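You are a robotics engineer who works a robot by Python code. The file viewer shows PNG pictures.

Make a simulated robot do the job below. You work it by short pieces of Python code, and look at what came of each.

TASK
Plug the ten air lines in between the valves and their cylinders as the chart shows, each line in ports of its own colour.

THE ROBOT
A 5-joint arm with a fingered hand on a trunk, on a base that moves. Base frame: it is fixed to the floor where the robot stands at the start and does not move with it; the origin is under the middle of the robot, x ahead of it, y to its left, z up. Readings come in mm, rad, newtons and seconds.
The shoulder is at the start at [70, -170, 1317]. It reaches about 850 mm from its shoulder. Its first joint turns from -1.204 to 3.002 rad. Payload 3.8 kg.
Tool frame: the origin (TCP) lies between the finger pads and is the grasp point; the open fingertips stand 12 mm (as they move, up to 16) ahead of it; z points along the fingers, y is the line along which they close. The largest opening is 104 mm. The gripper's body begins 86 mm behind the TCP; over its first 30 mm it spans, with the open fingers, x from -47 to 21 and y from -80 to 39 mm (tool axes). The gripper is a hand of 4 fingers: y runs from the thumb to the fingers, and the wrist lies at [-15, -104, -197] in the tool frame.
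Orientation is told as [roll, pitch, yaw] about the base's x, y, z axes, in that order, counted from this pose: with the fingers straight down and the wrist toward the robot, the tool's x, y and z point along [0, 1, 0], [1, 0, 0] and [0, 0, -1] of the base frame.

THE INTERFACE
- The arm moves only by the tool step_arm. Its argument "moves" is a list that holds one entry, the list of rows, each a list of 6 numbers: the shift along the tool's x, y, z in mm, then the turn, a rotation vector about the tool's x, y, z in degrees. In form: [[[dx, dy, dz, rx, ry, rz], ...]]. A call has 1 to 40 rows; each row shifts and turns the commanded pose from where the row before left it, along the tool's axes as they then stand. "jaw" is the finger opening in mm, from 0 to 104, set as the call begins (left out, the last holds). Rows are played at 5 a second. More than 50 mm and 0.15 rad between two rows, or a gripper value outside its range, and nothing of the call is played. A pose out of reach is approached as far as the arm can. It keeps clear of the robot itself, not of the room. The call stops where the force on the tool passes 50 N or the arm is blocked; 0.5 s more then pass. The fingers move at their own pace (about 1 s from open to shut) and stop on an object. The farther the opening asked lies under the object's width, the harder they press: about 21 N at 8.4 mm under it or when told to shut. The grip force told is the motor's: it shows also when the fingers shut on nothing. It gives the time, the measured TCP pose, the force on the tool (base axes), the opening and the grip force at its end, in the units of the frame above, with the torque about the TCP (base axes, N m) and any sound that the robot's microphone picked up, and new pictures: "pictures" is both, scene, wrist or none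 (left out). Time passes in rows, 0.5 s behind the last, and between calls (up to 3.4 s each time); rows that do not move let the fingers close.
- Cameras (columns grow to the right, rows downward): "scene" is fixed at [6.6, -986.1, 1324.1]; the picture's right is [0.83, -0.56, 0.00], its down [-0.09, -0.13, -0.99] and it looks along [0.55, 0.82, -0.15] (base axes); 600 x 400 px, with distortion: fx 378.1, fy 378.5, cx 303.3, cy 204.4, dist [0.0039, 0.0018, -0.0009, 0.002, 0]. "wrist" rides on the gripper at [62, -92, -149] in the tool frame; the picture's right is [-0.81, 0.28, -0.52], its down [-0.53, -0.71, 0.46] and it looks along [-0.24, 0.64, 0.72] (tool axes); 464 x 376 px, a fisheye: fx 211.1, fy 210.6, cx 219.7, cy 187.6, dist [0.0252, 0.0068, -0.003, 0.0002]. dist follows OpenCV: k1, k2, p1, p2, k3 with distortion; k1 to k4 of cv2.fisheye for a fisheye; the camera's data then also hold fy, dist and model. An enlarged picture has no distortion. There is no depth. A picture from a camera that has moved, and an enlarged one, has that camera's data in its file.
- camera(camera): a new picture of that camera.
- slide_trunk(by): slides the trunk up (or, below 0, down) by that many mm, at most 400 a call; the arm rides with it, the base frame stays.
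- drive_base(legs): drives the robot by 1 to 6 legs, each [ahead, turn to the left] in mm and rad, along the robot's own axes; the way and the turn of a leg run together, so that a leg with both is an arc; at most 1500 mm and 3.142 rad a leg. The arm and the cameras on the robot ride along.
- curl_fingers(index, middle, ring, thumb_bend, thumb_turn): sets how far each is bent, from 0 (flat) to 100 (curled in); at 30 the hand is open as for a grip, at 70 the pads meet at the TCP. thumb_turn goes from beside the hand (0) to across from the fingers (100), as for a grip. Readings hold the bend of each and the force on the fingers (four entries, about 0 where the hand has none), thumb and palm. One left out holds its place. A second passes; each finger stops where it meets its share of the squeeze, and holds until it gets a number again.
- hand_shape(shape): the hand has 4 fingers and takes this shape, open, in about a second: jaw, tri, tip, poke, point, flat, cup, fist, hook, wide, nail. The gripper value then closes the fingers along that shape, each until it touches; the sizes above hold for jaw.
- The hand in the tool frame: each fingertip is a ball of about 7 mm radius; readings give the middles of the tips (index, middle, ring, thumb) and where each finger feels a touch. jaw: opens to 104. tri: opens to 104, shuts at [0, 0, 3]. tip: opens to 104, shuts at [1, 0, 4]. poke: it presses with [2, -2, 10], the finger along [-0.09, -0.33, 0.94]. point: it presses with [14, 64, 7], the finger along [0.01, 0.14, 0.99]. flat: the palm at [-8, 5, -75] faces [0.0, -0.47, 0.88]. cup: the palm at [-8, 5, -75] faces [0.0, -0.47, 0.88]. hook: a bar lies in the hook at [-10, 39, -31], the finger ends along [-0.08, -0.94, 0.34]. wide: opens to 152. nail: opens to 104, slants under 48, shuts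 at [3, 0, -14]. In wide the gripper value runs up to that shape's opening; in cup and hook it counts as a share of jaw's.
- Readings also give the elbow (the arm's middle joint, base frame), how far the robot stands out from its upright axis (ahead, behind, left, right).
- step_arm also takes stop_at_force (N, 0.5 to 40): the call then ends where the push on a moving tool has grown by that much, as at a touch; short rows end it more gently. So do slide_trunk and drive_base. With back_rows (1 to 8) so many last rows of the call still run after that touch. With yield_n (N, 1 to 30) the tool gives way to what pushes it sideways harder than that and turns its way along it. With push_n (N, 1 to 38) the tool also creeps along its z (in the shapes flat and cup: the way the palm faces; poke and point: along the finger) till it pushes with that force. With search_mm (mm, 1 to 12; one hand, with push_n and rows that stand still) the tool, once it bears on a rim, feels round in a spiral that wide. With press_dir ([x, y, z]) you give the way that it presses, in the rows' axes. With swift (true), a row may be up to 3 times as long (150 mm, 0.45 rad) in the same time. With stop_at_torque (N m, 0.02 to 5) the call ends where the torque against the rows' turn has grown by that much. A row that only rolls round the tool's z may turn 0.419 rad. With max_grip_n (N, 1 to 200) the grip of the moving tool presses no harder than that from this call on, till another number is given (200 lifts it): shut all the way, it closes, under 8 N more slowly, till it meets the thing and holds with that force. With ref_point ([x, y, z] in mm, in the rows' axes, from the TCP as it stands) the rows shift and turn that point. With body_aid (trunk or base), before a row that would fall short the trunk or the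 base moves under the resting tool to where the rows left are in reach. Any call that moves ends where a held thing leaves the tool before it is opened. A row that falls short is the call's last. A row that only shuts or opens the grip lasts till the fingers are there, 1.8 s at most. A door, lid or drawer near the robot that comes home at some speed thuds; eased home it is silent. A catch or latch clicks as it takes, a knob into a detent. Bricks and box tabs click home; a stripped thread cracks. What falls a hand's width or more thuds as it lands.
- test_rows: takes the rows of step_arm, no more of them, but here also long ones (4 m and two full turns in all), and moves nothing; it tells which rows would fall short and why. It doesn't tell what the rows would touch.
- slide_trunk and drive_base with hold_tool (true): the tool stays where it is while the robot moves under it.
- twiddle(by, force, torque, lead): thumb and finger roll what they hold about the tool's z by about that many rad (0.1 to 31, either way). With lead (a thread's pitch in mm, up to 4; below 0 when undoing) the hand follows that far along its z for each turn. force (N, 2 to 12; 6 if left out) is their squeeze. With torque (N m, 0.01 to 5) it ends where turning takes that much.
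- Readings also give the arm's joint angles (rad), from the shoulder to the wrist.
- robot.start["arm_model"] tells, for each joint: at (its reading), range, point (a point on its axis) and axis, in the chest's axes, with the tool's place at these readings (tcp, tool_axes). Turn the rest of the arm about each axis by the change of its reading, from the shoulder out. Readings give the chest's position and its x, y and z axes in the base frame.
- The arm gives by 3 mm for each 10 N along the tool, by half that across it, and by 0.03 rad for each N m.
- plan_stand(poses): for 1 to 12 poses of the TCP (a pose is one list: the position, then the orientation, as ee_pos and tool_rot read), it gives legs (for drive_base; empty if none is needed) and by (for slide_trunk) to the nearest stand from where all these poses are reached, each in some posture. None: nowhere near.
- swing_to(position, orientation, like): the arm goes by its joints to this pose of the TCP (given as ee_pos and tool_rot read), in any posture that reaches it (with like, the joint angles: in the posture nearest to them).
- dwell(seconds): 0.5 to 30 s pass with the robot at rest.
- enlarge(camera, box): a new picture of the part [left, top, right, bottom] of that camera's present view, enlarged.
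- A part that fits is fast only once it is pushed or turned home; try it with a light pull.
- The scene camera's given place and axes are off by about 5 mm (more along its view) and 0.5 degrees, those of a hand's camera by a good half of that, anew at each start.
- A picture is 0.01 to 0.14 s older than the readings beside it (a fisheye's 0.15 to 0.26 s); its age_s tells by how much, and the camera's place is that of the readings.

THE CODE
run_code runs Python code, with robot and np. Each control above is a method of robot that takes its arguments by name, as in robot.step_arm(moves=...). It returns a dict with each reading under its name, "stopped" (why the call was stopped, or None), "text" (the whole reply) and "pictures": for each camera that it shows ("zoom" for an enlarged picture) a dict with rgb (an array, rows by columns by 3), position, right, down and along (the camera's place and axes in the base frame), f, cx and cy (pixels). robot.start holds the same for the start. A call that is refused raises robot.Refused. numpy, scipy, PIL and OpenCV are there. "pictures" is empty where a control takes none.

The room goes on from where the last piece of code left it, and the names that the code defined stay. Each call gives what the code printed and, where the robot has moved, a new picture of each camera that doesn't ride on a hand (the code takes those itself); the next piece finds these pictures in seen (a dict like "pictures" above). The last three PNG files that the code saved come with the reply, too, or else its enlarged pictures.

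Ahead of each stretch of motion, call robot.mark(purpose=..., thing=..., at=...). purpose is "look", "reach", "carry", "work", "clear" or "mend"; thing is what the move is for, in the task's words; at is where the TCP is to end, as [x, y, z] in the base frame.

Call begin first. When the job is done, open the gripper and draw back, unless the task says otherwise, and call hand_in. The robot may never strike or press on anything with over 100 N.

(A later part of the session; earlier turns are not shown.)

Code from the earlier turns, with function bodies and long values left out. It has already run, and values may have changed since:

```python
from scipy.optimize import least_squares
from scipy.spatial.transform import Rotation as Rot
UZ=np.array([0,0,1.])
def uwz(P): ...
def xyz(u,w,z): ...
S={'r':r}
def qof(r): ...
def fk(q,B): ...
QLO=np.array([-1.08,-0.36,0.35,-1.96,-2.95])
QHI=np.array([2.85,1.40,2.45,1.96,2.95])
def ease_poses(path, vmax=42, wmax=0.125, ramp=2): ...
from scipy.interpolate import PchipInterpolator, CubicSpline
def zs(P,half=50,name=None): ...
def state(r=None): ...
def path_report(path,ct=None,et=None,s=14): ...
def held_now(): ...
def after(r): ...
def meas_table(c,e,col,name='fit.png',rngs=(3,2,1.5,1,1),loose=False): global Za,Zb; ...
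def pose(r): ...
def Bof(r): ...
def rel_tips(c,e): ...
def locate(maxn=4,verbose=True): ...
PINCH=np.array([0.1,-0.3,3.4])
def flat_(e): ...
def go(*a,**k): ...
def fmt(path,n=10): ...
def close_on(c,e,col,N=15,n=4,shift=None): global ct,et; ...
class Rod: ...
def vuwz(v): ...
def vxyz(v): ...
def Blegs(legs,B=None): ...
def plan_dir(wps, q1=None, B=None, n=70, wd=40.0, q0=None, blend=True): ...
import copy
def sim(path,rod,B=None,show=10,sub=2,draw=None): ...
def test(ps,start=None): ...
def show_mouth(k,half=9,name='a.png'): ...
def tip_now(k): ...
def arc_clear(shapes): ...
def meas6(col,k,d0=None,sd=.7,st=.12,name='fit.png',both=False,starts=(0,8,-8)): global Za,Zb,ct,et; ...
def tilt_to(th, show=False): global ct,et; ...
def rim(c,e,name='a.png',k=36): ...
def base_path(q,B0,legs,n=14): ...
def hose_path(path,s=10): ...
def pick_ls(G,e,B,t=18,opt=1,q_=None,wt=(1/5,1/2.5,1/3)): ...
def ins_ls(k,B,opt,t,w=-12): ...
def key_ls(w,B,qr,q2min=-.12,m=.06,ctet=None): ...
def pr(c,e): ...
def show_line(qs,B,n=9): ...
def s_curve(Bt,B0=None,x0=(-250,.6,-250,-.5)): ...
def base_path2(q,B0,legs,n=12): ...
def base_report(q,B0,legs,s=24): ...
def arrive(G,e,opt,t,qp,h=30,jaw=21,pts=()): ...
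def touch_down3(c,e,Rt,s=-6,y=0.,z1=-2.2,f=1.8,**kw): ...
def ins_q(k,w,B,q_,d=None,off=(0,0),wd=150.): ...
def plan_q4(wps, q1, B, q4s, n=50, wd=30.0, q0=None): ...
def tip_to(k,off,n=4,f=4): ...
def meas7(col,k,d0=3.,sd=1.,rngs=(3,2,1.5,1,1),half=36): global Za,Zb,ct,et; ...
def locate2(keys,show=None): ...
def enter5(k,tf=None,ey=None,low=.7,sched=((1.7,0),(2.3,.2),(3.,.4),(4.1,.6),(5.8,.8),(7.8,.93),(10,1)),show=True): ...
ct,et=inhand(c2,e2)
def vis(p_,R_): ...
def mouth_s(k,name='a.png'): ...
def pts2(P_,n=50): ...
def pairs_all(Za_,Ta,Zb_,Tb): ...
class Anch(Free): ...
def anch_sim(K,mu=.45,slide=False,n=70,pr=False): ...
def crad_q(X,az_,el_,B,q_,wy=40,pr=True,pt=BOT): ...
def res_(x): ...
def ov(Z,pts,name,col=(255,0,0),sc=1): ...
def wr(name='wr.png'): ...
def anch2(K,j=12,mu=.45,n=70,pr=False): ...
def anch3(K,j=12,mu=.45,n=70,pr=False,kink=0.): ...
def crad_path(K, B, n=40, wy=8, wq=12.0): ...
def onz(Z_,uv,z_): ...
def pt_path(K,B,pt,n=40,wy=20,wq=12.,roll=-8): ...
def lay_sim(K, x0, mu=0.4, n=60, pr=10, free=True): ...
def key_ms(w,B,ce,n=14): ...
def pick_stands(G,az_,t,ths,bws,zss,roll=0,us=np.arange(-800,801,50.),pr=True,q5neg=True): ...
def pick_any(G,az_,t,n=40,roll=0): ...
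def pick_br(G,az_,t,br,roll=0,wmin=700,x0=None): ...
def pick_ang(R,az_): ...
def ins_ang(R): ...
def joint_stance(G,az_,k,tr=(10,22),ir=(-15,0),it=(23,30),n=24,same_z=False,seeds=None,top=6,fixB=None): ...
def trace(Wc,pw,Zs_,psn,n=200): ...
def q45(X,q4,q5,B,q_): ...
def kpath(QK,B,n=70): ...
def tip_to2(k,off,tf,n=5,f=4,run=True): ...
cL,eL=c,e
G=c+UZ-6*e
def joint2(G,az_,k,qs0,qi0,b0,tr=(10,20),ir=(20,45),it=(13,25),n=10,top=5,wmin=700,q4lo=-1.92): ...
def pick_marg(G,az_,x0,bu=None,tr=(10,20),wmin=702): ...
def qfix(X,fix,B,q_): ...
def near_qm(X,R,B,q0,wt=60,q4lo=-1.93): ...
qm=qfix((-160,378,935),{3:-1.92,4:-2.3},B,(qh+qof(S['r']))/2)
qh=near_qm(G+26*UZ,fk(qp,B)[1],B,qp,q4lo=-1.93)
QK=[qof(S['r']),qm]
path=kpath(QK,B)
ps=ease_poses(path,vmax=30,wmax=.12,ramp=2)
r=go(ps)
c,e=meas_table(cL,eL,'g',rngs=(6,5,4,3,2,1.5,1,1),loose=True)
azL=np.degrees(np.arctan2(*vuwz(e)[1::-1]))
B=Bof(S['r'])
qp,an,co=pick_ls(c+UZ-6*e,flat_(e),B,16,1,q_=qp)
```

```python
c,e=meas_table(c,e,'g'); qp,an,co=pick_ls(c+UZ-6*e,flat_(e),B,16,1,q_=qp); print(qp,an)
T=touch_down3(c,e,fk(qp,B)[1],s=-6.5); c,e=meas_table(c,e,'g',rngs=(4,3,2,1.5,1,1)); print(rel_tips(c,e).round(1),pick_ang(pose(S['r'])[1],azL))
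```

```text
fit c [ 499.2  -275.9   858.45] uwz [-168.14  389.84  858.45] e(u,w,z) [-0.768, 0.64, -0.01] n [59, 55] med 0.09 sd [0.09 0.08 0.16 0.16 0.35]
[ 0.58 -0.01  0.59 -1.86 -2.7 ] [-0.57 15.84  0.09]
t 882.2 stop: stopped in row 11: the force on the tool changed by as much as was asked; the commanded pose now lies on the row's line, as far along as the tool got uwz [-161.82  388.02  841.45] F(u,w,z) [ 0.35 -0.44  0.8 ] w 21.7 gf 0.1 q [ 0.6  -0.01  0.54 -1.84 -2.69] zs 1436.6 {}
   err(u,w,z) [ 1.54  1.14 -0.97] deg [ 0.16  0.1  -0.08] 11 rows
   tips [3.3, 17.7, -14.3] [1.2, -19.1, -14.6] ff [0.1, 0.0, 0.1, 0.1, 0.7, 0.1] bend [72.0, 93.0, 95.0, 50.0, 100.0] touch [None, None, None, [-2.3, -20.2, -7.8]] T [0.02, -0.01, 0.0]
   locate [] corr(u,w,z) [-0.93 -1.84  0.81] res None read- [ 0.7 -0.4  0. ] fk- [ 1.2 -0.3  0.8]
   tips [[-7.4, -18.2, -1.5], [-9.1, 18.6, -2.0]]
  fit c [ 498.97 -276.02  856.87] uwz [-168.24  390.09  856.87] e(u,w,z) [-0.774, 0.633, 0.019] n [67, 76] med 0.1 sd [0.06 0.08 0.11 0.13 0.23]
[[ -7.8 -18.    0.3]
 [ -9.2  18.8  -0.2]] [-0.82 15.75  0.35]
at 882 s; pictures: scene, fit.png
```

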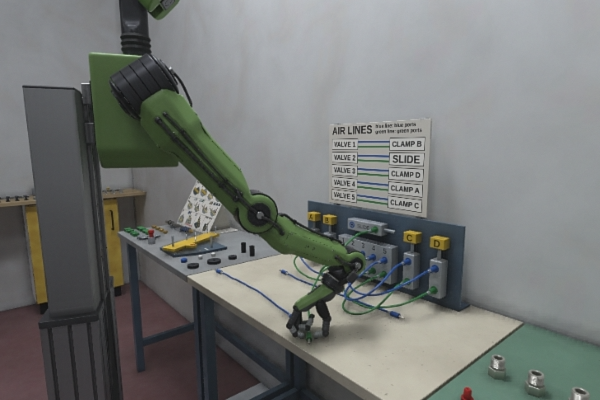

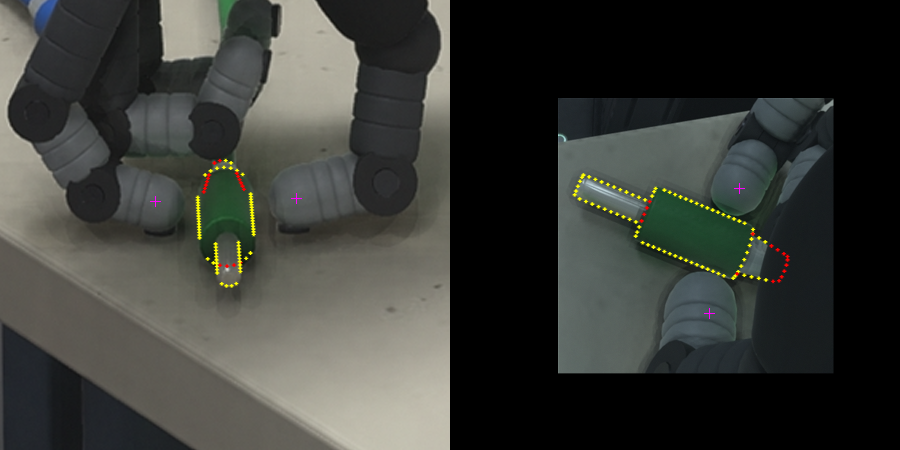

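```python
c,e=close_on(c,e,'g',N=16,shift=flat_(e)*2.)
B=Bof(S['r'])
for th in (30,35,40): print(th,ins_ls('Bg',np.r_[B[:2],np.radians(th),B[3]],1,15)[:1])
```

```text
t 883.4 stop: None uwz [-162.38  388.69  842.85] F(u,w,z) [ 0.31 -0.84  0.2 ] w 10.9 gf 16.0 q [ 0.59 -0.01  0.55 -1.84 -2.7 ] zs 1436.6 {}
   err(u,w,z) [1.95 1.24 0.59] deg [-0.03 -0.05  0.16] 4 rows
   tips [4.2, 11.1, -15.7] [2.1, -12.4, -16.1] ff [10.9, 0.0, 0.0, 0.0, 10.8, 0.1] bend [75.0, 96.0, 98.0, 50.0, 100.0] touch [[3.7, 6.8, -15.4], None, None, [3.7, -8.5, -15.2]] T [-0.03, -0.01, 0.0]
   locate [] corr(u,w,z) [-1.91 -1.38  0.4 ] res None read- [ 1.4 -0.9  0.9] fk- [ 0.2 -0.8 -0.4]
  fit c [ 500.05 -276.22  858.3 ] uwz [-168.55  389.04  858.3 ] e(u,w,z) [-0.799, 0.6, 0.025] n [46, 56] med 0.12 sd [0.11 0.11 0.19 0.22 0.41]
   s,y,d [-5.7 -0.4  1.2] et [ 0.97 -0.06  0.25] [[-5.3, -12.2, 1.4], [-6.1, 11.4, 1.1]]
30 [(35, [0.6, 0.14, 0.83, -1.25, 2.07])]
35 [(32, [0.55, 0.21, 0.91, -1.32, 2.13])]
40 [(28, [0.49, 0.28, 0.98, -1.37, 2.18])]
at 883 s; pictures: scene, fit.png
```

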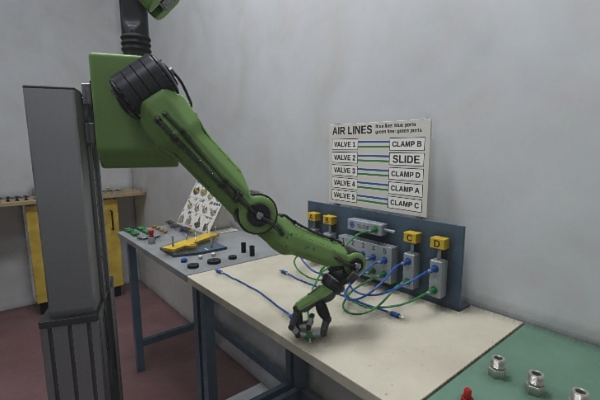

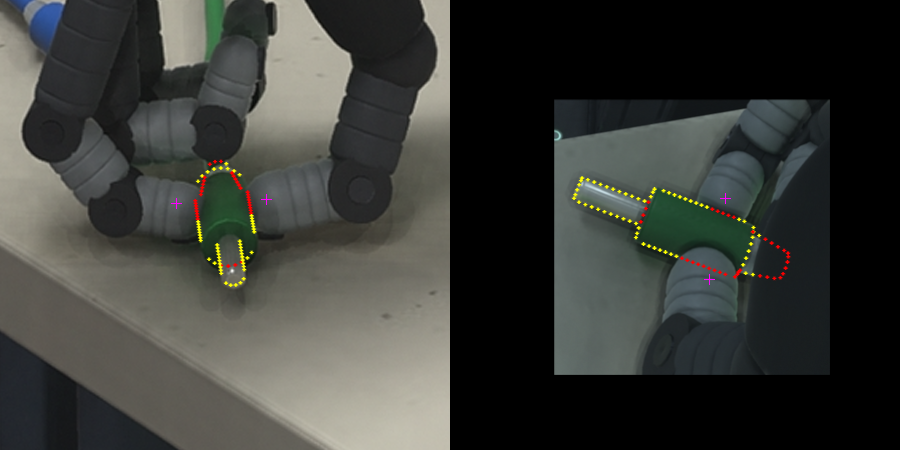

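```python
B0=Bof(S['r']); legs=[(0.,float(np.radians(38)-B0[2]))]; B1=Blegs(legs,B0); q0_=qof(S['r'])
def show_q(q,B):
    p,R=fk(q,B); e_=vuwz(R@et); print('   ',np.round(uwz(p+R@ct)),'az,el',np.round(np.degrees([np.arctan2(e_[1],e_[0]),np.arcsin(e_[2])])),'roll',round(np.degrees(np.arcsin(R[2,1]))),np.round(q,2))
for w in [(-40,425,1000,75,10),(-40,425,1000,60,10),(-50,410,1040,70,20),(-70,400,1000,70,10)]:
    q,d_,a_=key_ls(w,B0,np.array([0,.2,1.8,-1.5,-1.3])); show_q(q,B0); show_q(q,B1)
q1=ins_q('Bg',14,B1,np.array([.5,.25,.95,-1.35,2.16]))
for w in [(300,330,1010,30,10),(310,230,1010,-25,5),(240,130,970,-70,0)]:
    q,d_,a_=key_ls(w,B1,np.array([0,.1,1.6,-1.1,.6])); show_q(q,B1)
```

```text
[-70. 433. 991.] az,el [ 33. -13.] roll -26 [-0.08 -0.12  2.13 -1.9  -0.79]
    [231. 355. 991.] az,el [ 85. -13.] roll -26 [-0.08 -0.12  2.13 -1.9  -0.79]
    [-65. 431. 993.] az,el [ 25. -11.] roll -26 [-0.08 -0.12  2.14 -1.9  -0.65]
    [235. 358. 993.] az,el [ 78. -11.] roll -26 [-0.08 -0.12  2.14 -1.9  -0.65]
    [ -76.  416. 1032.] az,el [ 24. -17.] roll -19 [-0.07 -0.12  2.27 -1.9  -0.66]
    [ 240.  340. 1032.] az,el [ 76. -17.] roll -19 [-0.07 -0.12  2.27 -1.9  -0.66]
    [-87. 404. 993.] az,el [ 47. -15.] roll -26 [ 0.01 -0.12  2.04 -1.9  -1.02]
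    [244. 324. 993.] az,el [ 99. -15.] roll -26 [ 0.01 -0.12  2.04 -1.9  -1.02]
   ins [ 0.46  0.24  1.04 -1.43  2.21] off 0.0 y [-0.87  0.06 -0.49] z [ 0.46 -0.25 -0.85]
    [ 293.  324. 1009.] az,el [24. -1.] roll -29 [ 0.03 -0.12  2.04 -1.9   0.32]
    [ 310.  230. 1010.] az,el [-25.   5.] roll -31 [ 0.13 -0.03  1.91 -1.75  1.18]
    [240. 130. 970.] az,el [-70.   0.] roll -32 [ 0.27  0.14  1.59 -1.71  1.93]
at 883 s; pictures: none, as the robot has not moved
```

```python
c,e=held_now(); rod=Rod([uwz(c),uwz(c-e*50),(-60,300,853),(0,238,857),(50,190,872),(88,110,900),(92,70,905),(92,13,906.4)],EI=2.4e6,mu=.4,fixed_far=True); rod.x[-3:]=[(92,37,906.4),(92,13,906.4),(92,0,906.4)]
for _ in range(4): rod.step(uwz(c),vuwz(e))
def q45c(X,q4,q5,B,q_):
    lo=QLO[:3]+.03; lo[1]=-.11
    def res(x): p,R=fk(np.r_[x,q4,q5],B); return np.r_[p+R@ct-xyz(*X),.5*(x-q_[:3])]
    return np.r_[least_squares(res,np.clip(q_[:3],lo+.01,QHI[:3]-.04),bounds=(lo,QHI[:3]-.03)).x,q4,q5]
def jp(QK,B,n):
    qs=np.array(QK); P=np.array([fk(q,B)[0] for q in qs]); d=np.r_[0,np.cumsum(np.linalg.norm(np.diff(P,axis=0),axis=1)+100*np.linalg.norm(np.diff(qs,axis=0),axis=1))]; plan_dir.Q=Q=PchipInterpolator(d,qs)(np.linspace(0,d[-1],n)); return [fk(q,B) for q in Q]
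legs=[(0.,float(np.radians(30)-B0[2]))]; B1=Blegs(legs,B0)
KA=[q0_,q45c((-160,372,885),-1.92,-2.6,B0,q0_)]; KA.append(q45c((-130,378,935),-1.9,-2.0,B0,np.array([.2,-.05,1.5]))); KA.append(q45c((-75,400,985),-1.75,-1.25,B0,KA[-1]))
for q in KA: show_q(q,B0)
pa=jp(KA,B0,30); ro=sim(pa,rod,B0,show=5); SH_=list(sim.shapes)
pb,Bs=base_path(KA[-1],B0,legs); plan_dir.Q=[KA[-1]]*len(pb); ro=sim(pb,ro,B1,show=4); SH_+=sim.shapes; roM=ro
q1=ins_q('Bg',14,B1,np.array([.6,.14,.85,-1.3,2.1])); KB=[KA[-1]]; q=KA[-1]
for w in [(275,335,1000,35,8),(305,235,1000,-20,5),(245,135,965,-68,0),(188,80,925,-88,0)]: q,d_,a_=key_ls(w,B1,q+[0,0,-.2,0,.9]); KB.append(q); show_q(q,B1)
KB.append(q1); pc=jp(KB,B1,50); ro=sim(pc,roM,B1,show=10); SH_+=sim.shapes; hose_path(pc); arc_clear(SH_); print(len(pa),len(pb),np.round(ro.x[::3]).astype(int).tolist())
```

```text
[-169.  389.  858.] az,el [143.   1.] roll 0 [ 0.6  -0.    0.55 -1.84 -2.7 ]
    [-160.  372.  885.] az,el [140.   4.] roll 0 [ 0.63 -0.03  0.57 -1.92 -2.6 ]
    [-130.  378.  935.] az,el [106.  -8.] roll -30 [ 0.15 -0.08  1.65 -1.9  -2.  ]
    [-100.  407.  981.] az,el [ 59. -23.] roll -26 [-0.08 -0.11  2.09 -1.75 -1.25]
   [-169, 389, 858] az,el 143 1 M(y,z) [-14, -17] far ([92, 13, 906], -90) q [0.6, -0.0, 0.55, -1.84, -2.7] elbow z 1172
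   [-155, 363, 888] az,el 135 5 M(y,z) [14, 6] far ([92, 13, 906], -90) q [0.6, -0.04, 0.66, -1.92, -2.51] elbow z 1173
   [-144, 355, 901] az,el 121 0 M(y,z) [23, 5] far ([92, 13, 906], -90) q [0.37, -0.07, 1.19, -1.91, -2.27] elbow z 1131
   [-129, 380, 937] az,el 104 -8 M(y,z) [19, -2] far ([92, 13, 906], -90) q [0.14, -0.08, 1.68, -1.9, -1.98] elbow z 1106
   [-113, 400, 964] az,el 82 -16 M(y,z) [24, 2] far ([92, 13, 906], -90) q [0.01, -0.1, 1.94, -1.84, -1.61] elbow z 1099
   [-100, 407, 981] az,el 58 -23 M(y,z) [65, -3] far ([92, 13, 906], -90) q [-0.08, -0.11, 2.09, -1.75, -1.25] elbow z 1098
   max M [65. 17.] hose-arm 133
[[-193, 407, 859], [-184, 393, 886], [-177, 384, 890], [-170, 378, 893], [-161, 381, 901], [-149, 394, 918], [-136, 409, 933], [-123, 421, 944], [-109, 429, 955], [-95, 432, 964]]
min clr wall 191 table 3 plugs 99 tip w min 378 z min 859
   [-100, 407, 981] az,el 58 -23 M(y,z) [64, -3] far ([92, 13, 906], -90) q [-0.08, -0.11, 2.09, -1.75, -1.25] elbow z 1098
   [-44, 365, 981] az,el 69 -23 M(y,z) [-6, 15] far ([92, 13, 906], -90) q [-0.08, -0.11, 2.09, -1.75, -1.25] elbow z 1098
   [19, 334, 981] az,el 79 -23 M(y,z) [-28, 9] far ([92, 13, 906], -90) q [-0.08, -0.11, 2.09, -1.75, -1.25] elbow z 1098
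   [86, 315, 981] az,el 89 -23 M(y,z) [-29, -6] far ([92, 13, 906], -90) q [-0.08, -0.11, 2.09, -1.75, -1.25] elbow z 1098
   [155, 308, 981] az,el 99 -23 M(y,z) [-26, -4] far ([92, 13, 906], -90) q [-0.08, -0.11, 2.09, -1.75, -1.25] elbow z 1098
   [179, 309, 981] az,el 103 -23 M(y,z) [-24, -4] far ([92, 13, 906], -90) q [-0.08, -0.11, 2.09, -1.75, -1.25] elbow z 1098
   max M [64. 15.] hose-arm 136
[[-86, 431, 969], [-69, 417, 969], [-52, 404, 969], [-34, 392, 969], [-15, 381, 969], [4, 371, 969], [24, 362, 969], [44, 355, 969], [65, 348, 969], [86, 343, 969], [107, 340, 969], [129, 337, 969], [151, 336, 969], [172, 336, 969]]
min clr wall 259 table 114 plugs 99 tip w min 336 z min 969
   ins [ 0.54  0.12  0.94 -1.35  2.13] off 0.0 y [-0.81  0.06 -0.58] z [ 0.55 -0.25 -0.8 ]
    [240. 314. 993.] az,el [15. -2.] roll -32 [ 0.04 -0.12  1.98 -1.9   0.34]
    [295. 229. 999.] az,el [-18.  -3.] roll -41 [ 0.31 -0.12  1.63 -1.9   0.96]
    [245. 135. 965.] az,el [-68.  -0.] roll -38 [ 0.33  0.01  1.49 -1.66  1.8 ]
    [188.  80. 925.] az,el [-88.   0.] roll -36 [ 0.41  0.1   1.22 -1.49  2.12]
   [179, 309, 981] az,el 103 -23 M(y,z) [-23, -5] far ([92, 13, 906], -90) q [-0.08, -0.11, 2.09, -1.75, -1.25] elbow z 1098
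   [198, 333, 983] az,el 63 -11 M(y,z) [-31, 5] far ([92, 13, 906], -90) q [-0.05, -0.12, 2.07, -1.83, -0.55] elbow z 1098
   [224, 329, 989] az,el 32 -3 M(y,z) [-16, 17] far ([92, 13, 906], -90) q [-0.0, -0.12, 2.02, -1.89, 0.02] elbow z 1099
   [248, 303, 995] az,el 9 -1 M(y,z) [-5, 14] far ([92, 13, 906], -90) q [0.07, -0.12, 1.95, -1.9, 0.44] elbow z 1102
   [279, 253, 1002] az,el -5 0 M(y,z) [-3, 14] far ([92, 13, 906], -90) q [0.23, -0.12, 1.77, -1.9, 0.73] elbow z 1115
   [295, 227, 996] az,el -20 -3 M(y,z) [3, 11] far ([92, 13, 906], -90) q [0.31, -0.12, 1.62, -1.9, 1.01] elbow z 1125
   [282, 192, 981] az,el -42 -4 M(y,z) [7, 8] far ([92, 13, 906], -90) q [0.32, -0.08, 1.56, -1.81, 1.39] elbow z 1125
   [253, 144, 969] az,el -63 0 M(y,z) [5, 7] far ([92, 13, 906], -90) q [0.33, -0.01, 1.51, -1.68, 1.73] elbow z 1125
   [218, 109, 949] az,el -79 0 M(y,z) [3, 9] far ([92, 13, 906], -90) q [0.35, 0.05, 1.39, -1.59, 1.99] elbow z 1129
   [186, 77, 922] az,el -88 0 M(y,z) [-68, -76] far ([92, 13, 906], -90) q [0.42, 0.1, 1.19, -1.48, 2.12] elbow z 1141
   [180, 45, 906] az,el -89 0 M(y,z) [-73, -83] far ([92, 13, 906], -90) q [0.54, 0.12, 0.94, -1.35, 2.13] elbow z 1163
   max M [79. 92.] hose-arm 88
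[[172, 336, 969], [220, 360, 979], [262, 333, 990], [297, 274, 999], [324, 220, 998], [305, 172, 979], [258, 108, 966], [205, 64, 938], [180, 22, 910]]
min clr wall 13 table 33 plugs 28 tip w min 14 z min 906
   hand-hose {'4bAb': (-9, 6, 116, 40)}
   arcs 4bAb:2@33 4gAg:45@89 3bDb:18@36 3gDg:55@36 5gCg:82@35 5bCb:48@35 2gSg:1@29
30 14 [[180, 45, 906], [182, 98, 926], [185, 144, 955], [169, 192, 972], [125, 220, 973], [79, 202, 957], [64, 155, 938], [76, 105, 919], [90, 55, 907], [92, 0, 906]]
at 883 s; pictures: none, as the robot has not moved
```

```python
for f_ in (-40,-60,-80):
    for th in (33,38,43):
        B1=Blegs([(f_,np.radians(th)-B0[2])],B0); print(f_,th,np.round(uwz(np.r_[B1[:2],0])[:2]),ins_ls('Bg',B1,1,15,w=-18)[:1],ins_ls('Bg',B1-[0,0,0,90],1,15,w=-18)[:1])
def sim2(path,ro,show=5,it=3):
    ro=copy.deepcopy(ro); sh=[]; mx=np.zeros(2)
    for i,(p,R) in enumerate(path):
        c_,e_=uwz(p+R@ct),vuwz(R@et); c0,e0=ro.x[0].copy(),(ro.x[0]-ro.x[1])/24
        for f in np.r_[np.linspace(0,1,it+1)[1:],1]: ee=e0+(e_-e0)*f; m=ro.step(c0+(c_-c0)*f,ee/np.linalg.norm(ee),it=22)
        m=R.T@vxyz(m)/1000; mx=np.maximum(mx,abs(m[1:])); sh.append(ro.x.copy())
        if i%max(1,len(path)//show)==0 or i==len(path)-1: print('  ',np.round(c_).astype(int).tolist(),'az,el',int(np.degrees(np.arctan2(e_[1],e_[0]))),int(np.degrees(np.arcsin(e_[2]))),'M(y,z)',np.round(m[1:]).astype(int).tolist(),'mid',np.round(ro.x[13]).astype(int).tolist())
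    return ro,sh
legs=[(-60.,float(np.radians(38)-B0[2]))]; B1=Blegs(legs,B0)
KA=[q0_,q45c((-163,380,882),-1.92,-2.62,B0,q0_)]; KA.append(q45c((-140,382,925),-1.92,-2.2,B0,np.array([.2,-.05,1.5]))); KA.append(q45c((-115,395,955),-1.9,-1.75,B0,KA[-1]))
for q in KA: show_q(q,B0)
pa=jp(KA,B0,16); ro,s1=sim2(pa,rod,4); pb,Bs=base_path(KA[-1],B0,legs); roM,s2=sim2(pb,ro,5); arc_clear(s1+s2)
```

```text
-40 33 [158. 740.] [] [(32, [0.72, 0.21, 0.92, -1.49, 2.06])]
-40 38 [156. 740.] [(31, [0.75, 0.26, 0.52, -1.14, 2.1])] [(29, [0.66, 0.29, 0.99, -1.54, 2.1])]
-40 43 [155. 739.] [(27, [0.66, 0.33, 0.64, -1.22, 2.15])] [(24, [0.61, 0.37, 1.05, -1.6, 2.14])]
-60 33 [157. 760.] [] [(33, [0.81, 0.22, 0.75, -1.4, 2.04])]
-60 38 [154. 759.] [] [(29, [0.75, 0.29, 0.84, -1.47, 2.08])]
-60 43 [152. 758.] [] [(25, [0.69, 0.37, 0.91, -1.52, 2.12])]
-80 33 [156. 779.] [] [(34, [0.94, 0.22, 0.49, -1.26, 2.02])]
-80 38 [152. 778.] [] [(30, [0.85, 0.3, 0.64, -1.36, 2.06])]
-80 43 [149. 777.] [] [(26, [0.78, 0.38, 0.74, -1.43, 2.1])]
    [-169.  389.  858.] az,el [143.   1.] roll 0 [ 0.6  -0.    0.55 -1.84 -2.7 ]
    [-163.  380.  882.] az,el [140.   4.] roll 2 [ 0.63 -0.02  0.54 -1.92 -2.62]
    [-140.  382.  925.] az,el [117.  -6.] roll -29 [ 0.16 -0.06  1.6  -1.92 -2.2 ]
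    [-115.  395.  955.] az,el [ 91. -12.] roll -31 [ 0.07 -0.1   1.83 -1.9  -1.75]
   [-169, 389, 858] az,el 143 1 M(y,z) [-14, -17] mid [-9, 219, 910]
   [-158, 374, 880] az,el 136 5 M(y,z) [10, 4] mid [28, 232, 906]
   [-149, 371, 899] az,el 125 -1 M(y,z) [19, 3] mid [42, 236, 915]
   [-133, 388, 937] az,el 109 -7 M(y,z) [18, -1] mid [39, 232, 941]
   [-115, 395, 955] az,el 90 -11 M(y,z) [18, 0] mid [18, 219, 951]
   [-115, 395, 955] az,el 90 -11 M(y,z) [17, 1] mid [17, 218, 952]
   [-67, 368, 955] az,el 98 -11 M(y,z) [14, -17] mid [97, 226, 980]
   [-16, 349, 955] az,el 106 -11 M(y,z) [20, -25] mid [160, 218, 977]
   [38, 337, 955] az,el 114 -11 M(y,z) [25, -25] mid [207, 196, 970]
   [92, 332, 955] az,el 122 -11 M(y,z) [27, -19] mid [236, 171, 963]
   [147, 335, 955] az,el 130 -11 M(y,z) [22, -8] mid [248, 155, 958]
   [201, 346, 955] az,el 138 -11 M(y,z) [6, 6] mid [250, 153, 956]
   [227, 354, 955] az,el 142 -11 M(y,z) [-4, 15] mid [248, 159, 953]
   arcs 4bAb:1@20 4gAg:47@0 3bDb:77@0 3gDg:83@0 5gCg:90@0 5bCb:87@0 2gSg:7@0
at 883 s; pictures: none, as the robot has not moved
```

```python
legs=[(-35.,float(np.radians(43)-B0[2]))]; B1=Blegs(legs,B0)
KA[-1]=q45c((-110,400,965),-1.88,-1.55,B0,KA[-1]); show_q(KA[-1],B0); show_q(KA[-1],B1)
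pa=jp(KA,B0,16); ro,s1=sim2(pa,rod,2); pb,Bs=base_path(KA[-1],B0,legs); roM,s2=sim2(pb,ro,3)
q1=ins_q('Bg',14,B1,np.array([.6,.33,.75,-1.3,2.15])); KB=[KA[-1]]
for X_,a4,a5 in [((300,365,1000),-1.8,-.5),((335,305,1010),-1.8,.4),((315,210,1000),-1.75,1.25),((250,135,970),-1.7,1.85),((192,85,930),-1.55,2.15)]: KB.append(q45c(X_,a4,a5,B1,KB[-1])); show_q(KB[-1],B1)
KB.append(q1); pc=jp(KB,B1,50); ro,s3=sim2(pc,roM,12); path_report(pc,ct,et); hose_path(pc); arc_clear(s1+s2+s3); print(len(s1),len(s2),np.round(ro.x[::3]).astype(int).tolist())
```

```text
[-110.  400.  965.] az,el [ 79. -14.] roll -31 [ 0.04 -0.1   1.91 -1.88 -1.55]
    [262. 344. 965.] az,el [136. -14.] roll -31 [ 0.04 -0.1   1.91 -1.88 -1.55]
   [-169, 389, 858] az,el 143 1 M(y,z) [-14, -17] mid [-9, 219, 910]
   [-146, 375, 909] az,el 122 -3 M(y,z) [20, 1] mid [44, 237, 921]
   [-110, 400, 965] az,el 78 -14 M(y,z) [23, 2] mid [-9, 208, 952]
   [-110, 400, 965] az,el 78 -14 M(y,z) [22, 3] mid [-11, 207, 952]
   [-4, 343, 965] az,el 96 -14 M(y,z) [-35, 8] mid [-62, 139, 973]
   [114, 321, 965] az,el 114 -14 M(y,z) [-22, -13] mid [30, 165, 1022]
   [233, 335, 965] az,el 131 -14 M(y,z) [8, 6] mid [248, 145, 956]
   [262, 344, 965] az,el 135 -14 M(y,z) [-5, 18] mid [248, 154, 955]
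   ins [ 0.54  0.32  0.86 -1.38  2.23] off 0.0 y [-0.9   0.06 -0.43] z [ 0.41 -0.25 -0.88]
    [293. 359. 999.] az,el [ 73. -14.] roll -21 [ 0.   -0.11  2.06 -1.8  -0.5 ]
    [ 335.  305. 1010.] az,el [24. -3.] roll -24 [ 0.15 -0.05  1.91 -1.8   0.4 ]
    [ 315.  210. 1000.] az,el [-25.  -0.] roll -27 [ 0.25  0.09  1.73 -1.75  1.25]
    [250. 135. 970.] az,el [-62.  -1.] roll -27 [ 0.32  0.22  1.5  -1.7   1.85]
    [192.  85. 930.] az,el [-82.   0.] roll -25 [ 0.38  0.3   1.22 -1.55  2.15]
   [262, 344, 965] az,el 135 -14 M(y,z) [-5, 17] mid [247, 154, 955]
   [275, 353, 986] az,el 104 -17 M(y,z) [13, 6] mid [245, 149, 963]
   [292, 358, 998] az,el 75 -14 M(y,z) [21, -4] mid [241, 148, 969]
   [312, 348, 1003] az,el 51 -8 M(y,z) [21, -15] mid [236, 143, 977]
   [332, 314, 1010] az,el 29 -4 M(y,z) [-13, 17] mid [116, 237, 964]
   [337, 281, 1009] az,el 8 -1 M(y,z) [-7, 15] mid [114, 239, 959]
   [328, 241, 1005] az,el -10 0 M(y,z) [-5, 14] mid [108, 241, 956]
   [311, 203, 998] az,el -28 0 M(y,z) [-4, 12] mid [103, 242, 951]
   [285, 169, 987] az,el -45 0 M(y,z) [-3, 11] mid [96, 243, 946]
   [254, 139, 972] az,el -60 -1 M(y,z) [-4, 11] mid [90, 244, 940]
   [221, 109, 954] az,el -73 0 M(y,z) [-6, 12] mid [85, 242, 934]
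   [191, 84, 929] az,el -82 0 M(y,z) [-41, -52] mid [85, 237, 954]
   [180, 53, 910] az,el -88 0 M(y,z) [-60, -98] mid [103, 222, 971]
   [180, 45, 906] az,el -89 0 M(y,z) [-57, -93] mid [108, 220, 969]
[[240, 365, 958], [284, 385, 985], [331, 371, 999], [365, 308, 1008], [358, 236, 1005], [324, 167, 993], [269, 112, 971], [210, 65, 943], [181, 22, 910]]
min clr wall 13 table 37 plugs 32 tip w min 14 z min 906
   hand-hose {'4bAb': (-6, 6, 113, 40)}
   arcs 4bAb:1@37 4gAg:46@75 3bDb:10@20 3gDg:50@20 5gCg:74@19 5bCb:37@19 2gSg:2@16
16 14 [[180, 45, 906], [182, 98, 926], [185, 144, 955], [170, 192, 972], [126, 220, 973], [80, 203, 957], [65, 155, 938], [76, 106, 919], [90, 55, 907], [92, 0, 906]]
at 883 s; pictures: none, as the robot has not moved
```

```python
KA[-1]=q45c((-112,400,960),-1.89,-1.75,B0,KA[-1]); path=kpath(KA,B0,50); path_report(path,ct,et); ps=ease_poses(path,vmax=24,wmax=.1,ramp=2); print(len(ps))
robot.mark(purpose='carry',thing='green air line from valve 1 to clamp B',at=[float(x) for x in fk(q1,B1)[0]])
r=go(ps); assert r['stopped'] is None; state()
r=after(robot.drive_base(legs=[list(l) for l in legs])); print(r['stopped']); state(); locate(); B=Bof(S['r']); print(np.round(uwz(np.r_[B[:2],0])[:2]),np.degrees(B[2]),B[3]); wr(); Z=zs(xyz(170,200,920),80,'b.png')
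```

```text
[[-193, 407, 859], [-186, 400, 884], [-180, 396, 884], [-175, 391, 884], [-169, 394, 895], [-159, 404, 914], [-147, 415, 929], [-132, 423, 942], [-115, 429, 952]]
min clr wall 198 table 3 plugs 99 tip w min 391 z min 859
16
t 887.1 stop: None uwz [-119.65  393.27  946.59] F(u,w,z) [0.63 0.23 0.1 ] w 9.0 gf 16.2 q [ 0.04 -0.1   1.89 -1.89 -1.75] zs 1436.6 {}
   err(u,w,z) [-0.37  1.08 -1.84] deg [-0.06  0.25 -0.15] 16 rows
   tips [3.8, 9.7, -14.0] [2.9, -12.6, -15.7] ff [13.1, 0.1, 0.0, 0.1, 12.8, 0.1] bend [75.0, 100.0, 100.0, 50.0, 100.0] touch [[3.5, 6.1, -13.8], None, None, [2.8, -8.5, -15.2]] T [-0.02, 0.0, 0.0]
t 889.8 stop: None uwz [257.02 330.2  946.44] F(u,w,z) [-0.76  0.39 -0.8 ] w 9.0 gf 16.0 q [ 0.04 -0.1   1.89 -1.9  -1.75] zs 1437.6 {}
   B [120.739, 8.357, 0.733, 1434.707]
None
   tips [3.8, 9.7, -14.0] [2.9, -12.6, -15.7] ff [13.2, 0.0, 0.0, 0.0, 12.4, 0.0] bend [75.0, 100.0, 100.0, 50.0, 100.0] touch [[2.7, 5.9, -13.6], None, None, [3.2, -8.2, -14.8]] T [-0.03, 0.02, -0.04]
   locate [] corr(u,w,z) [-0.56  0.06  2.05] res None read- [ 0.3 -0.3  1.2] fk- [-0.3 -0.3  0.8]
[155. 735.] 41.984231246467225 1436.7576127136206
at 890 s; pictures: scene, wr.png, b.png
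```

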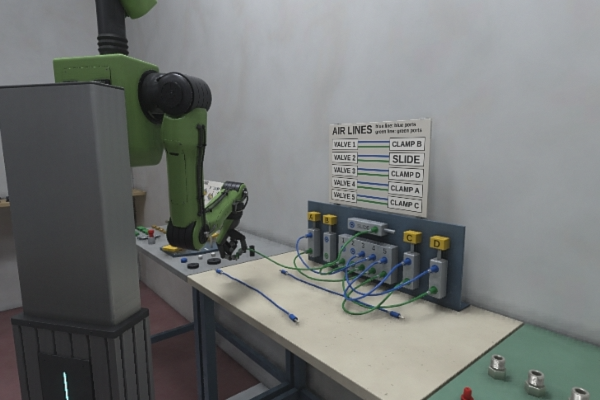

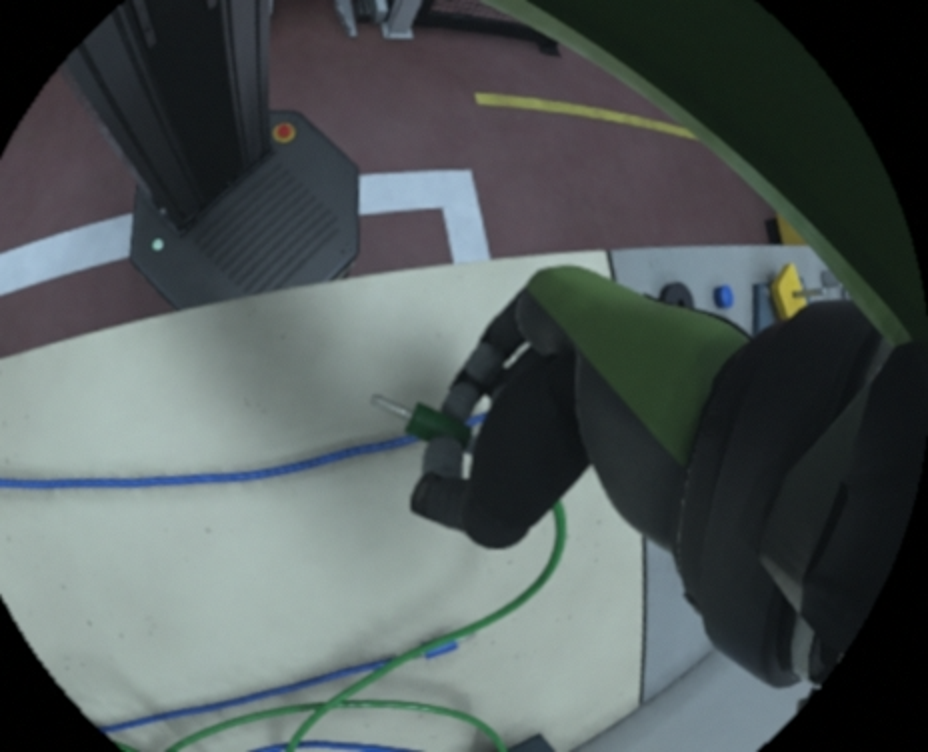

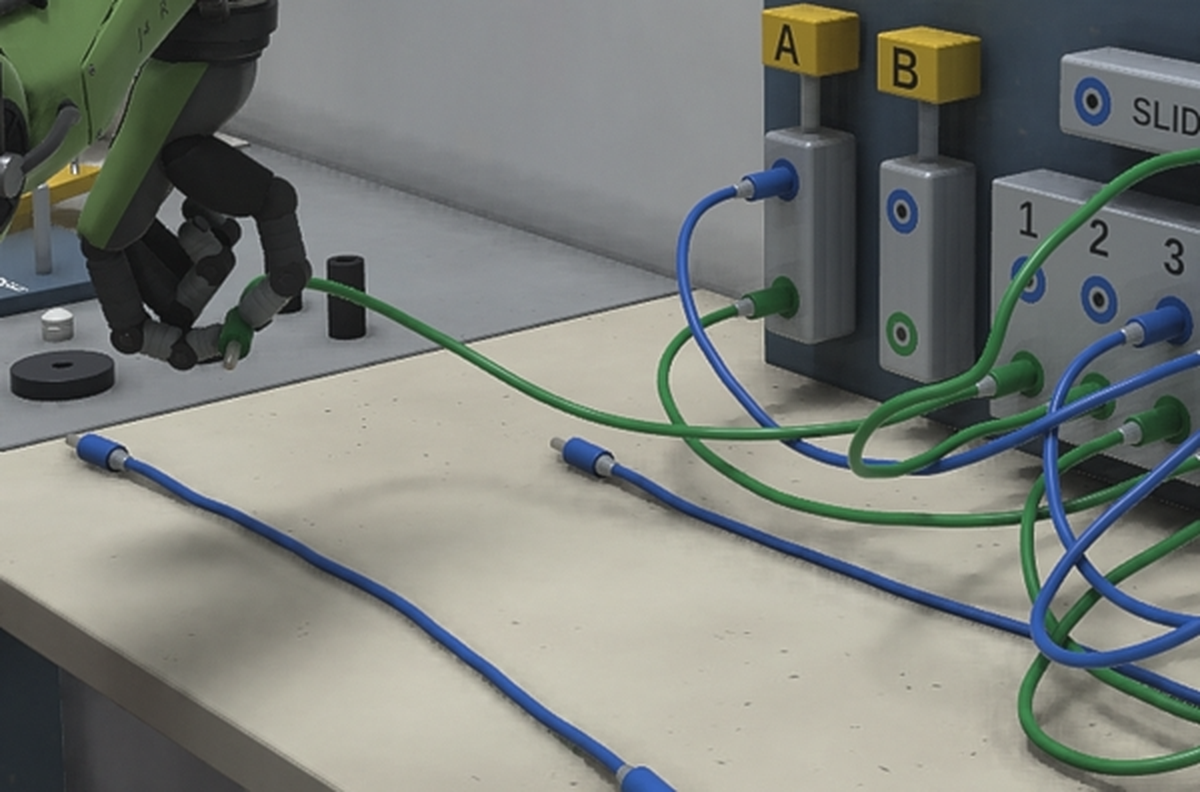

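```python
q1=ins_q('Bg',15,B,q1); KB=[qof(S['r'])]
for X_,a4,a5 in [((298,362,1000),-1.8,-.5),((333,305,1012),-1.8,.4),((312,210,1008),-1.77,1.25),((245,135,988),-1.75,1.85),((190,88,945),-1.6,2.15)]: KB.append(q45c(X_,a4,a5,B,KB[-1]))
KB.append(q1); path=kpath(KB,B,80); path_report(path,ct,et); hose_path(path); ps=ease_poses(path,vmax=32,wmax=.125,ramp=3); print(len(ps),test(ps[:40]))
```

```text
ins [ 0.55  0.3   0.86 -1.37  2.22] off 0.0 y [-0.89  0.06 -0.45] z [ 0.42 -0.25 -0.87]
[[229, 357, 953], [273, 379, 982], [324, 371, 998], [364, 307, 1011], [354, 228, 1011], [311, 155, 1002], [248, 100, 983], [192, 56, 942]]
min clr wall 13 table 37 plugs 32 tip w min 15 z min 906
   hand-hose {'4bAb': (3, 18, 146, 70)}
38 every row is in reach
fingertips at the last pose, as now bent (base frame): [[800.0, 96.0, 902.0], [779.0, 89.0, 944.0], [761.0, 87.0, 948.0], [799.0, 116.0, 914.0]]
at 890 s; pictures: scene
```

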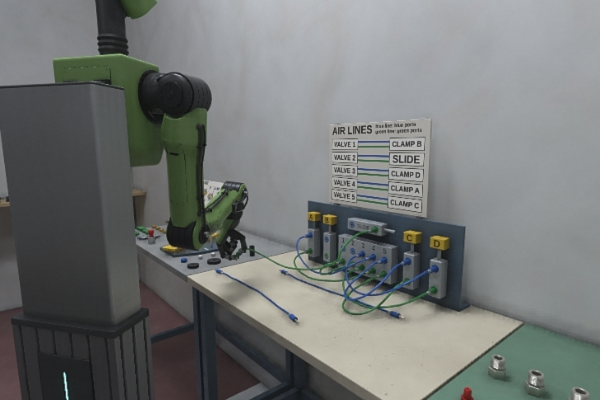

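```python
r=go(ps); print(r['stopped']); state(); locate(); c,e=meas6('g','Bg',d0=1.,starts=(0,)); rim(c,e); Z=zs(xyz(140,130,920),70,'b.png')
```

```text
t 898.1 stop: None uwz [184.9   51.56 888.74] F(u,w,z) [0.32 0.17 1.  ] w 8.5 gf 16.0 q [ 0.55  0.3   0.85 -1.36  2.23] zs 1437.3 {}
   err(u,w,z) [-0.6   1.05 -3.86] deg [ 0.03 -0.   -0.13] 38 rows
None
   tips [4.3, 9.9, -13.3] [2.9, -12.6, -15.7] ff [13.4, 0.0, 0.1, 0.1, 13.2, 0.0] bend [75.0, 100.0, 100.0, 50.0, 100.0] touch [[2.7, 5.8, -12.3], None, None, [3.5, -8.4, -13.2]] T [-0.02, 0.02, -0.02]
   locate ['Bb', 'Bg'] corr(u,w,z) [-1.3  -0.06  1.64] res 0.04 read- [2.2 1.6 1.3] fk- [2.7 2.4 1.2]
   et [0.96 0.02 0.27] e [-0.06 -1.   -0.06] off-axis 4.7 s,y,d [-4.6 -1.   1.1] TIP [-2.52 16.35 -4.65]
   model angle to camera 0.3 -> sagitta 1.1 px (4.40 px/deg)
at 898 s; pictures: scene, fit.png, a.png, b.png
```

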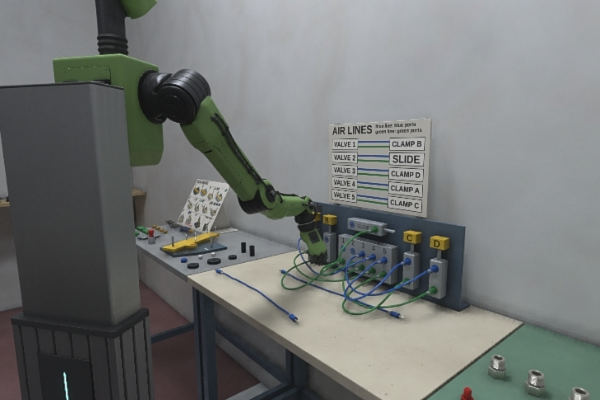

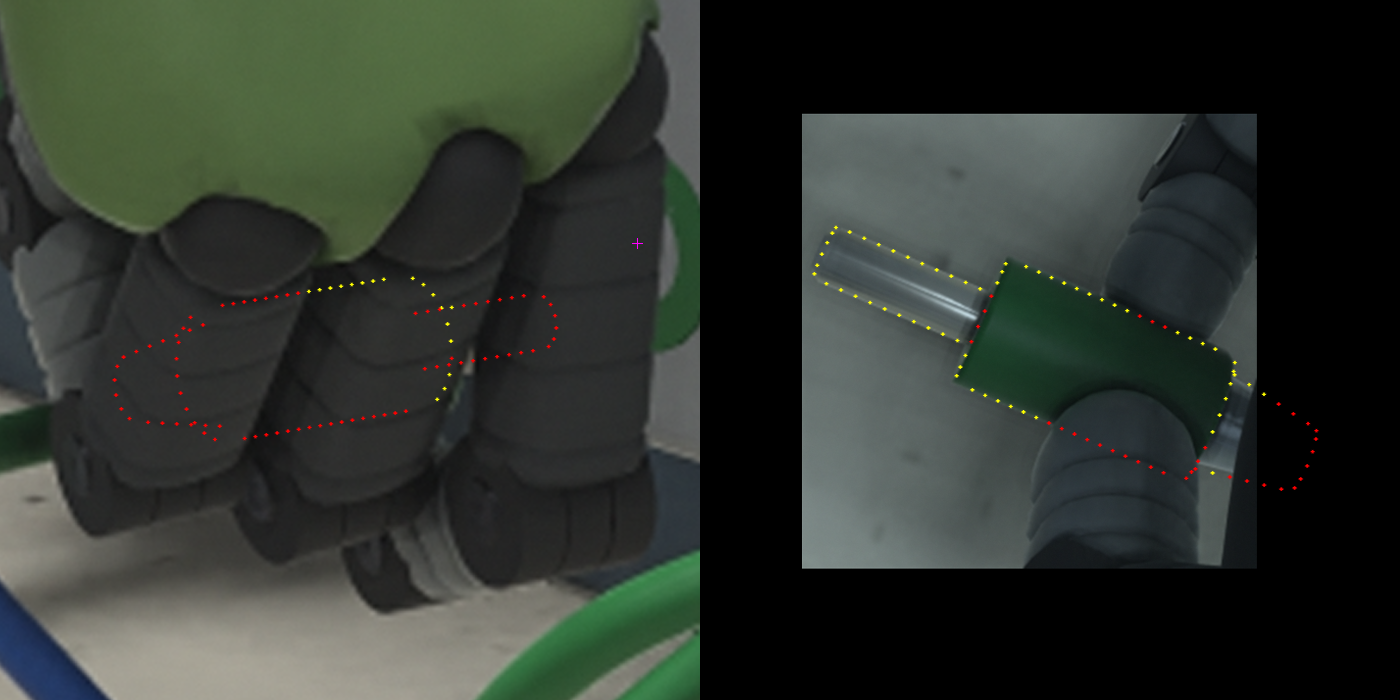

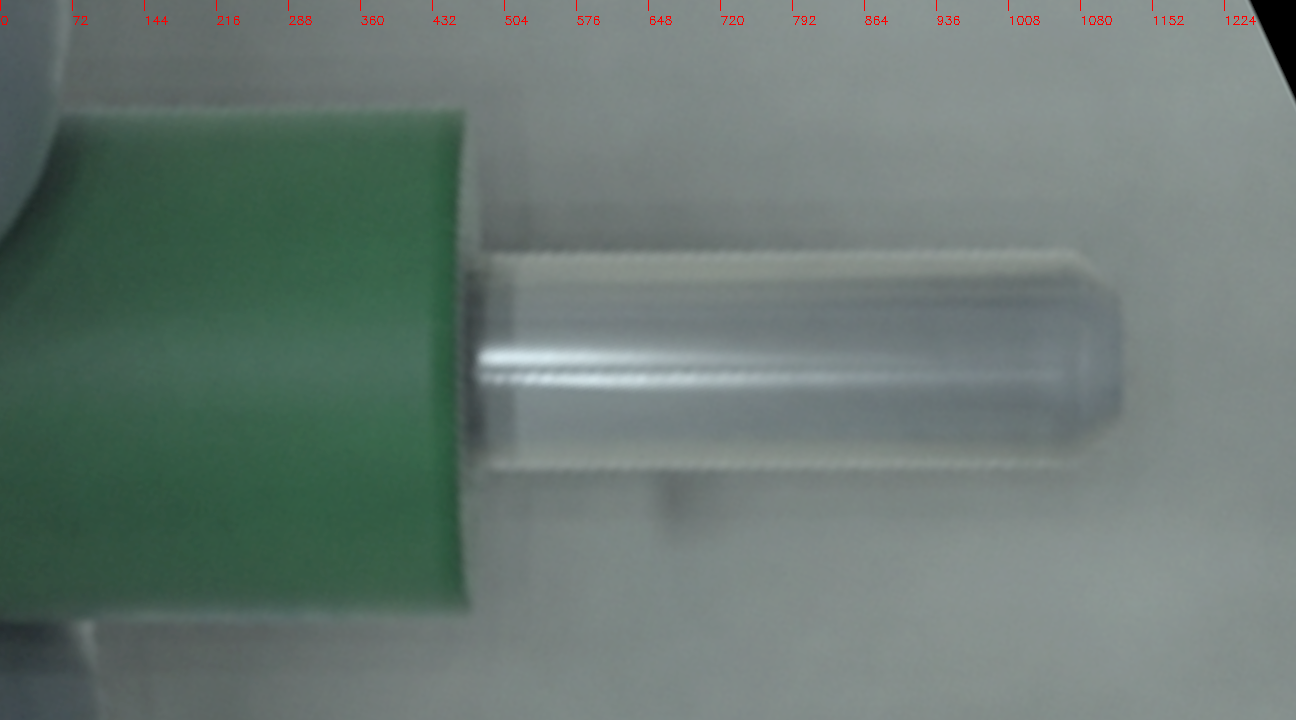

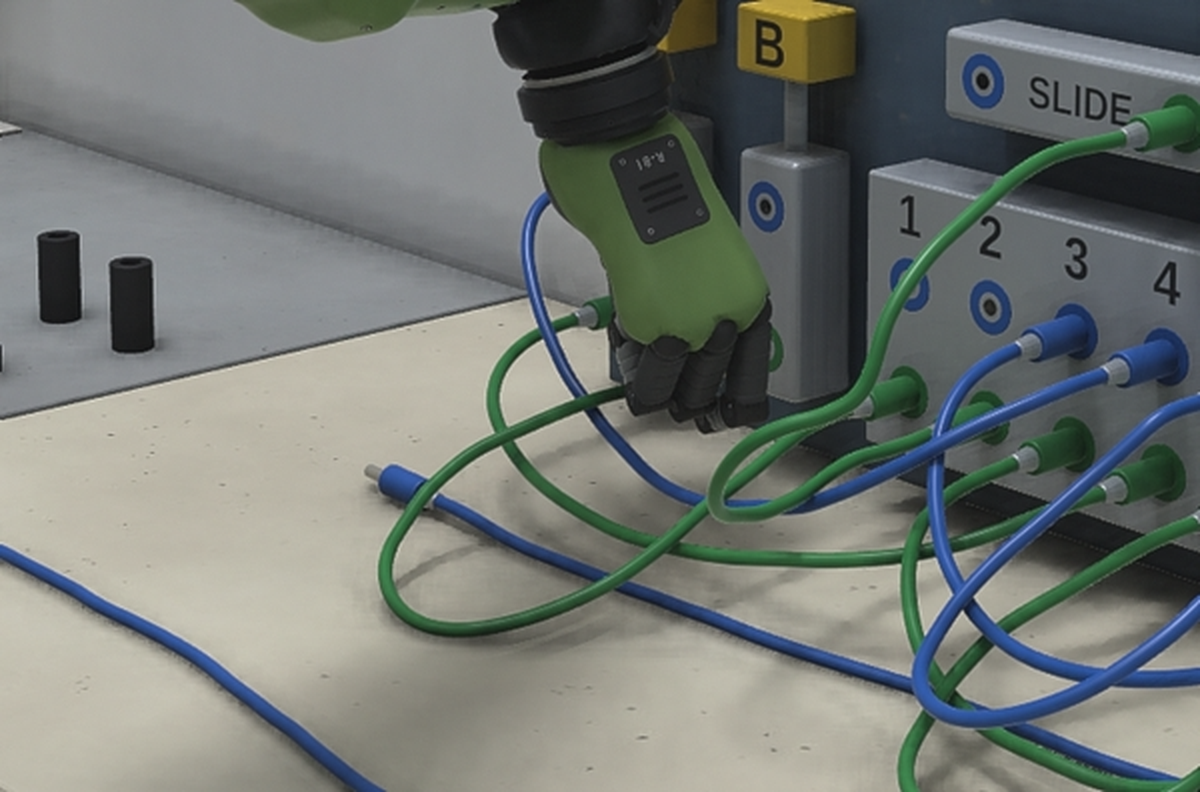

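```python
c,e=tilt_to(2.7); print(tip_now('Bg'),et)
r=tip_to2('Bg',(0,4.5,0),16,n=4); c,e=meas6('g','Bg',d0=1.,starts=(0,)); c,e=tilt_to(2.7); print(tip_now('Bg'),et); rim(c,e); C=show_mouth('Bg',12,'c.png')
```

```text
(array([-2.37, 16.29, -3.28]), array([-0.06, -1.  , -0.02])) [ 0.97 -0.    0.24]
   clr [13. 37. 27.] q [ 0.55  0.31  0.84 -1.3   2.2 ] angles [-0. 16. 28.]
t 899.7 stop: None uwz [185.16  38.87 892.24] F(u,w,z) [ 0.45 -0.45 -0.3 ] w 8.5 gf 16.2 q [ 0.55  0.31  0.85 -1.3   2.19] zs 1437.3 {}
   err(u,w,z) [ 0.45 -0.41  0.23] deg [-0.12 -0.    0.32] 4 rows
   tips [4.3, 9.9, -13.3] [2.4, -12.7, -14.7] ff [13.4, 0.0, 0.0, 0.1, 13.2, 0.0] bend [75.0, 100.0, 100.0, 50.0, 100.0] touch [[3.0, 6.1, -13.1], None, None, [3.1, -8.3, -13.4]] T [0.01, 0.03, 0.01]
   locate ['Bb'] corr(u,w,z) [-1.   -0.06  1.77] res 0.02 read- [1.8 0.6 1.7] fk- [2.6 0.4 0.5]
   et [0.96 0.02 0.27] e [-0.02 -1.   -0.  ] off-axis 1.2 s,y,d [-5.2 -0.6  1.2] TIP [-0.65  3.54  0.08]
(array([-0.53,  3.56,  1.37]), array([-0.02, -1.  ,  0.03])) [ 0.97 -0.    0.24]
   model angle to camera 2.7 -> sagitta 11.8 px (4.40 px/deg)
at 900 s; pictures: scene, fit.png, a.png, c.png
```

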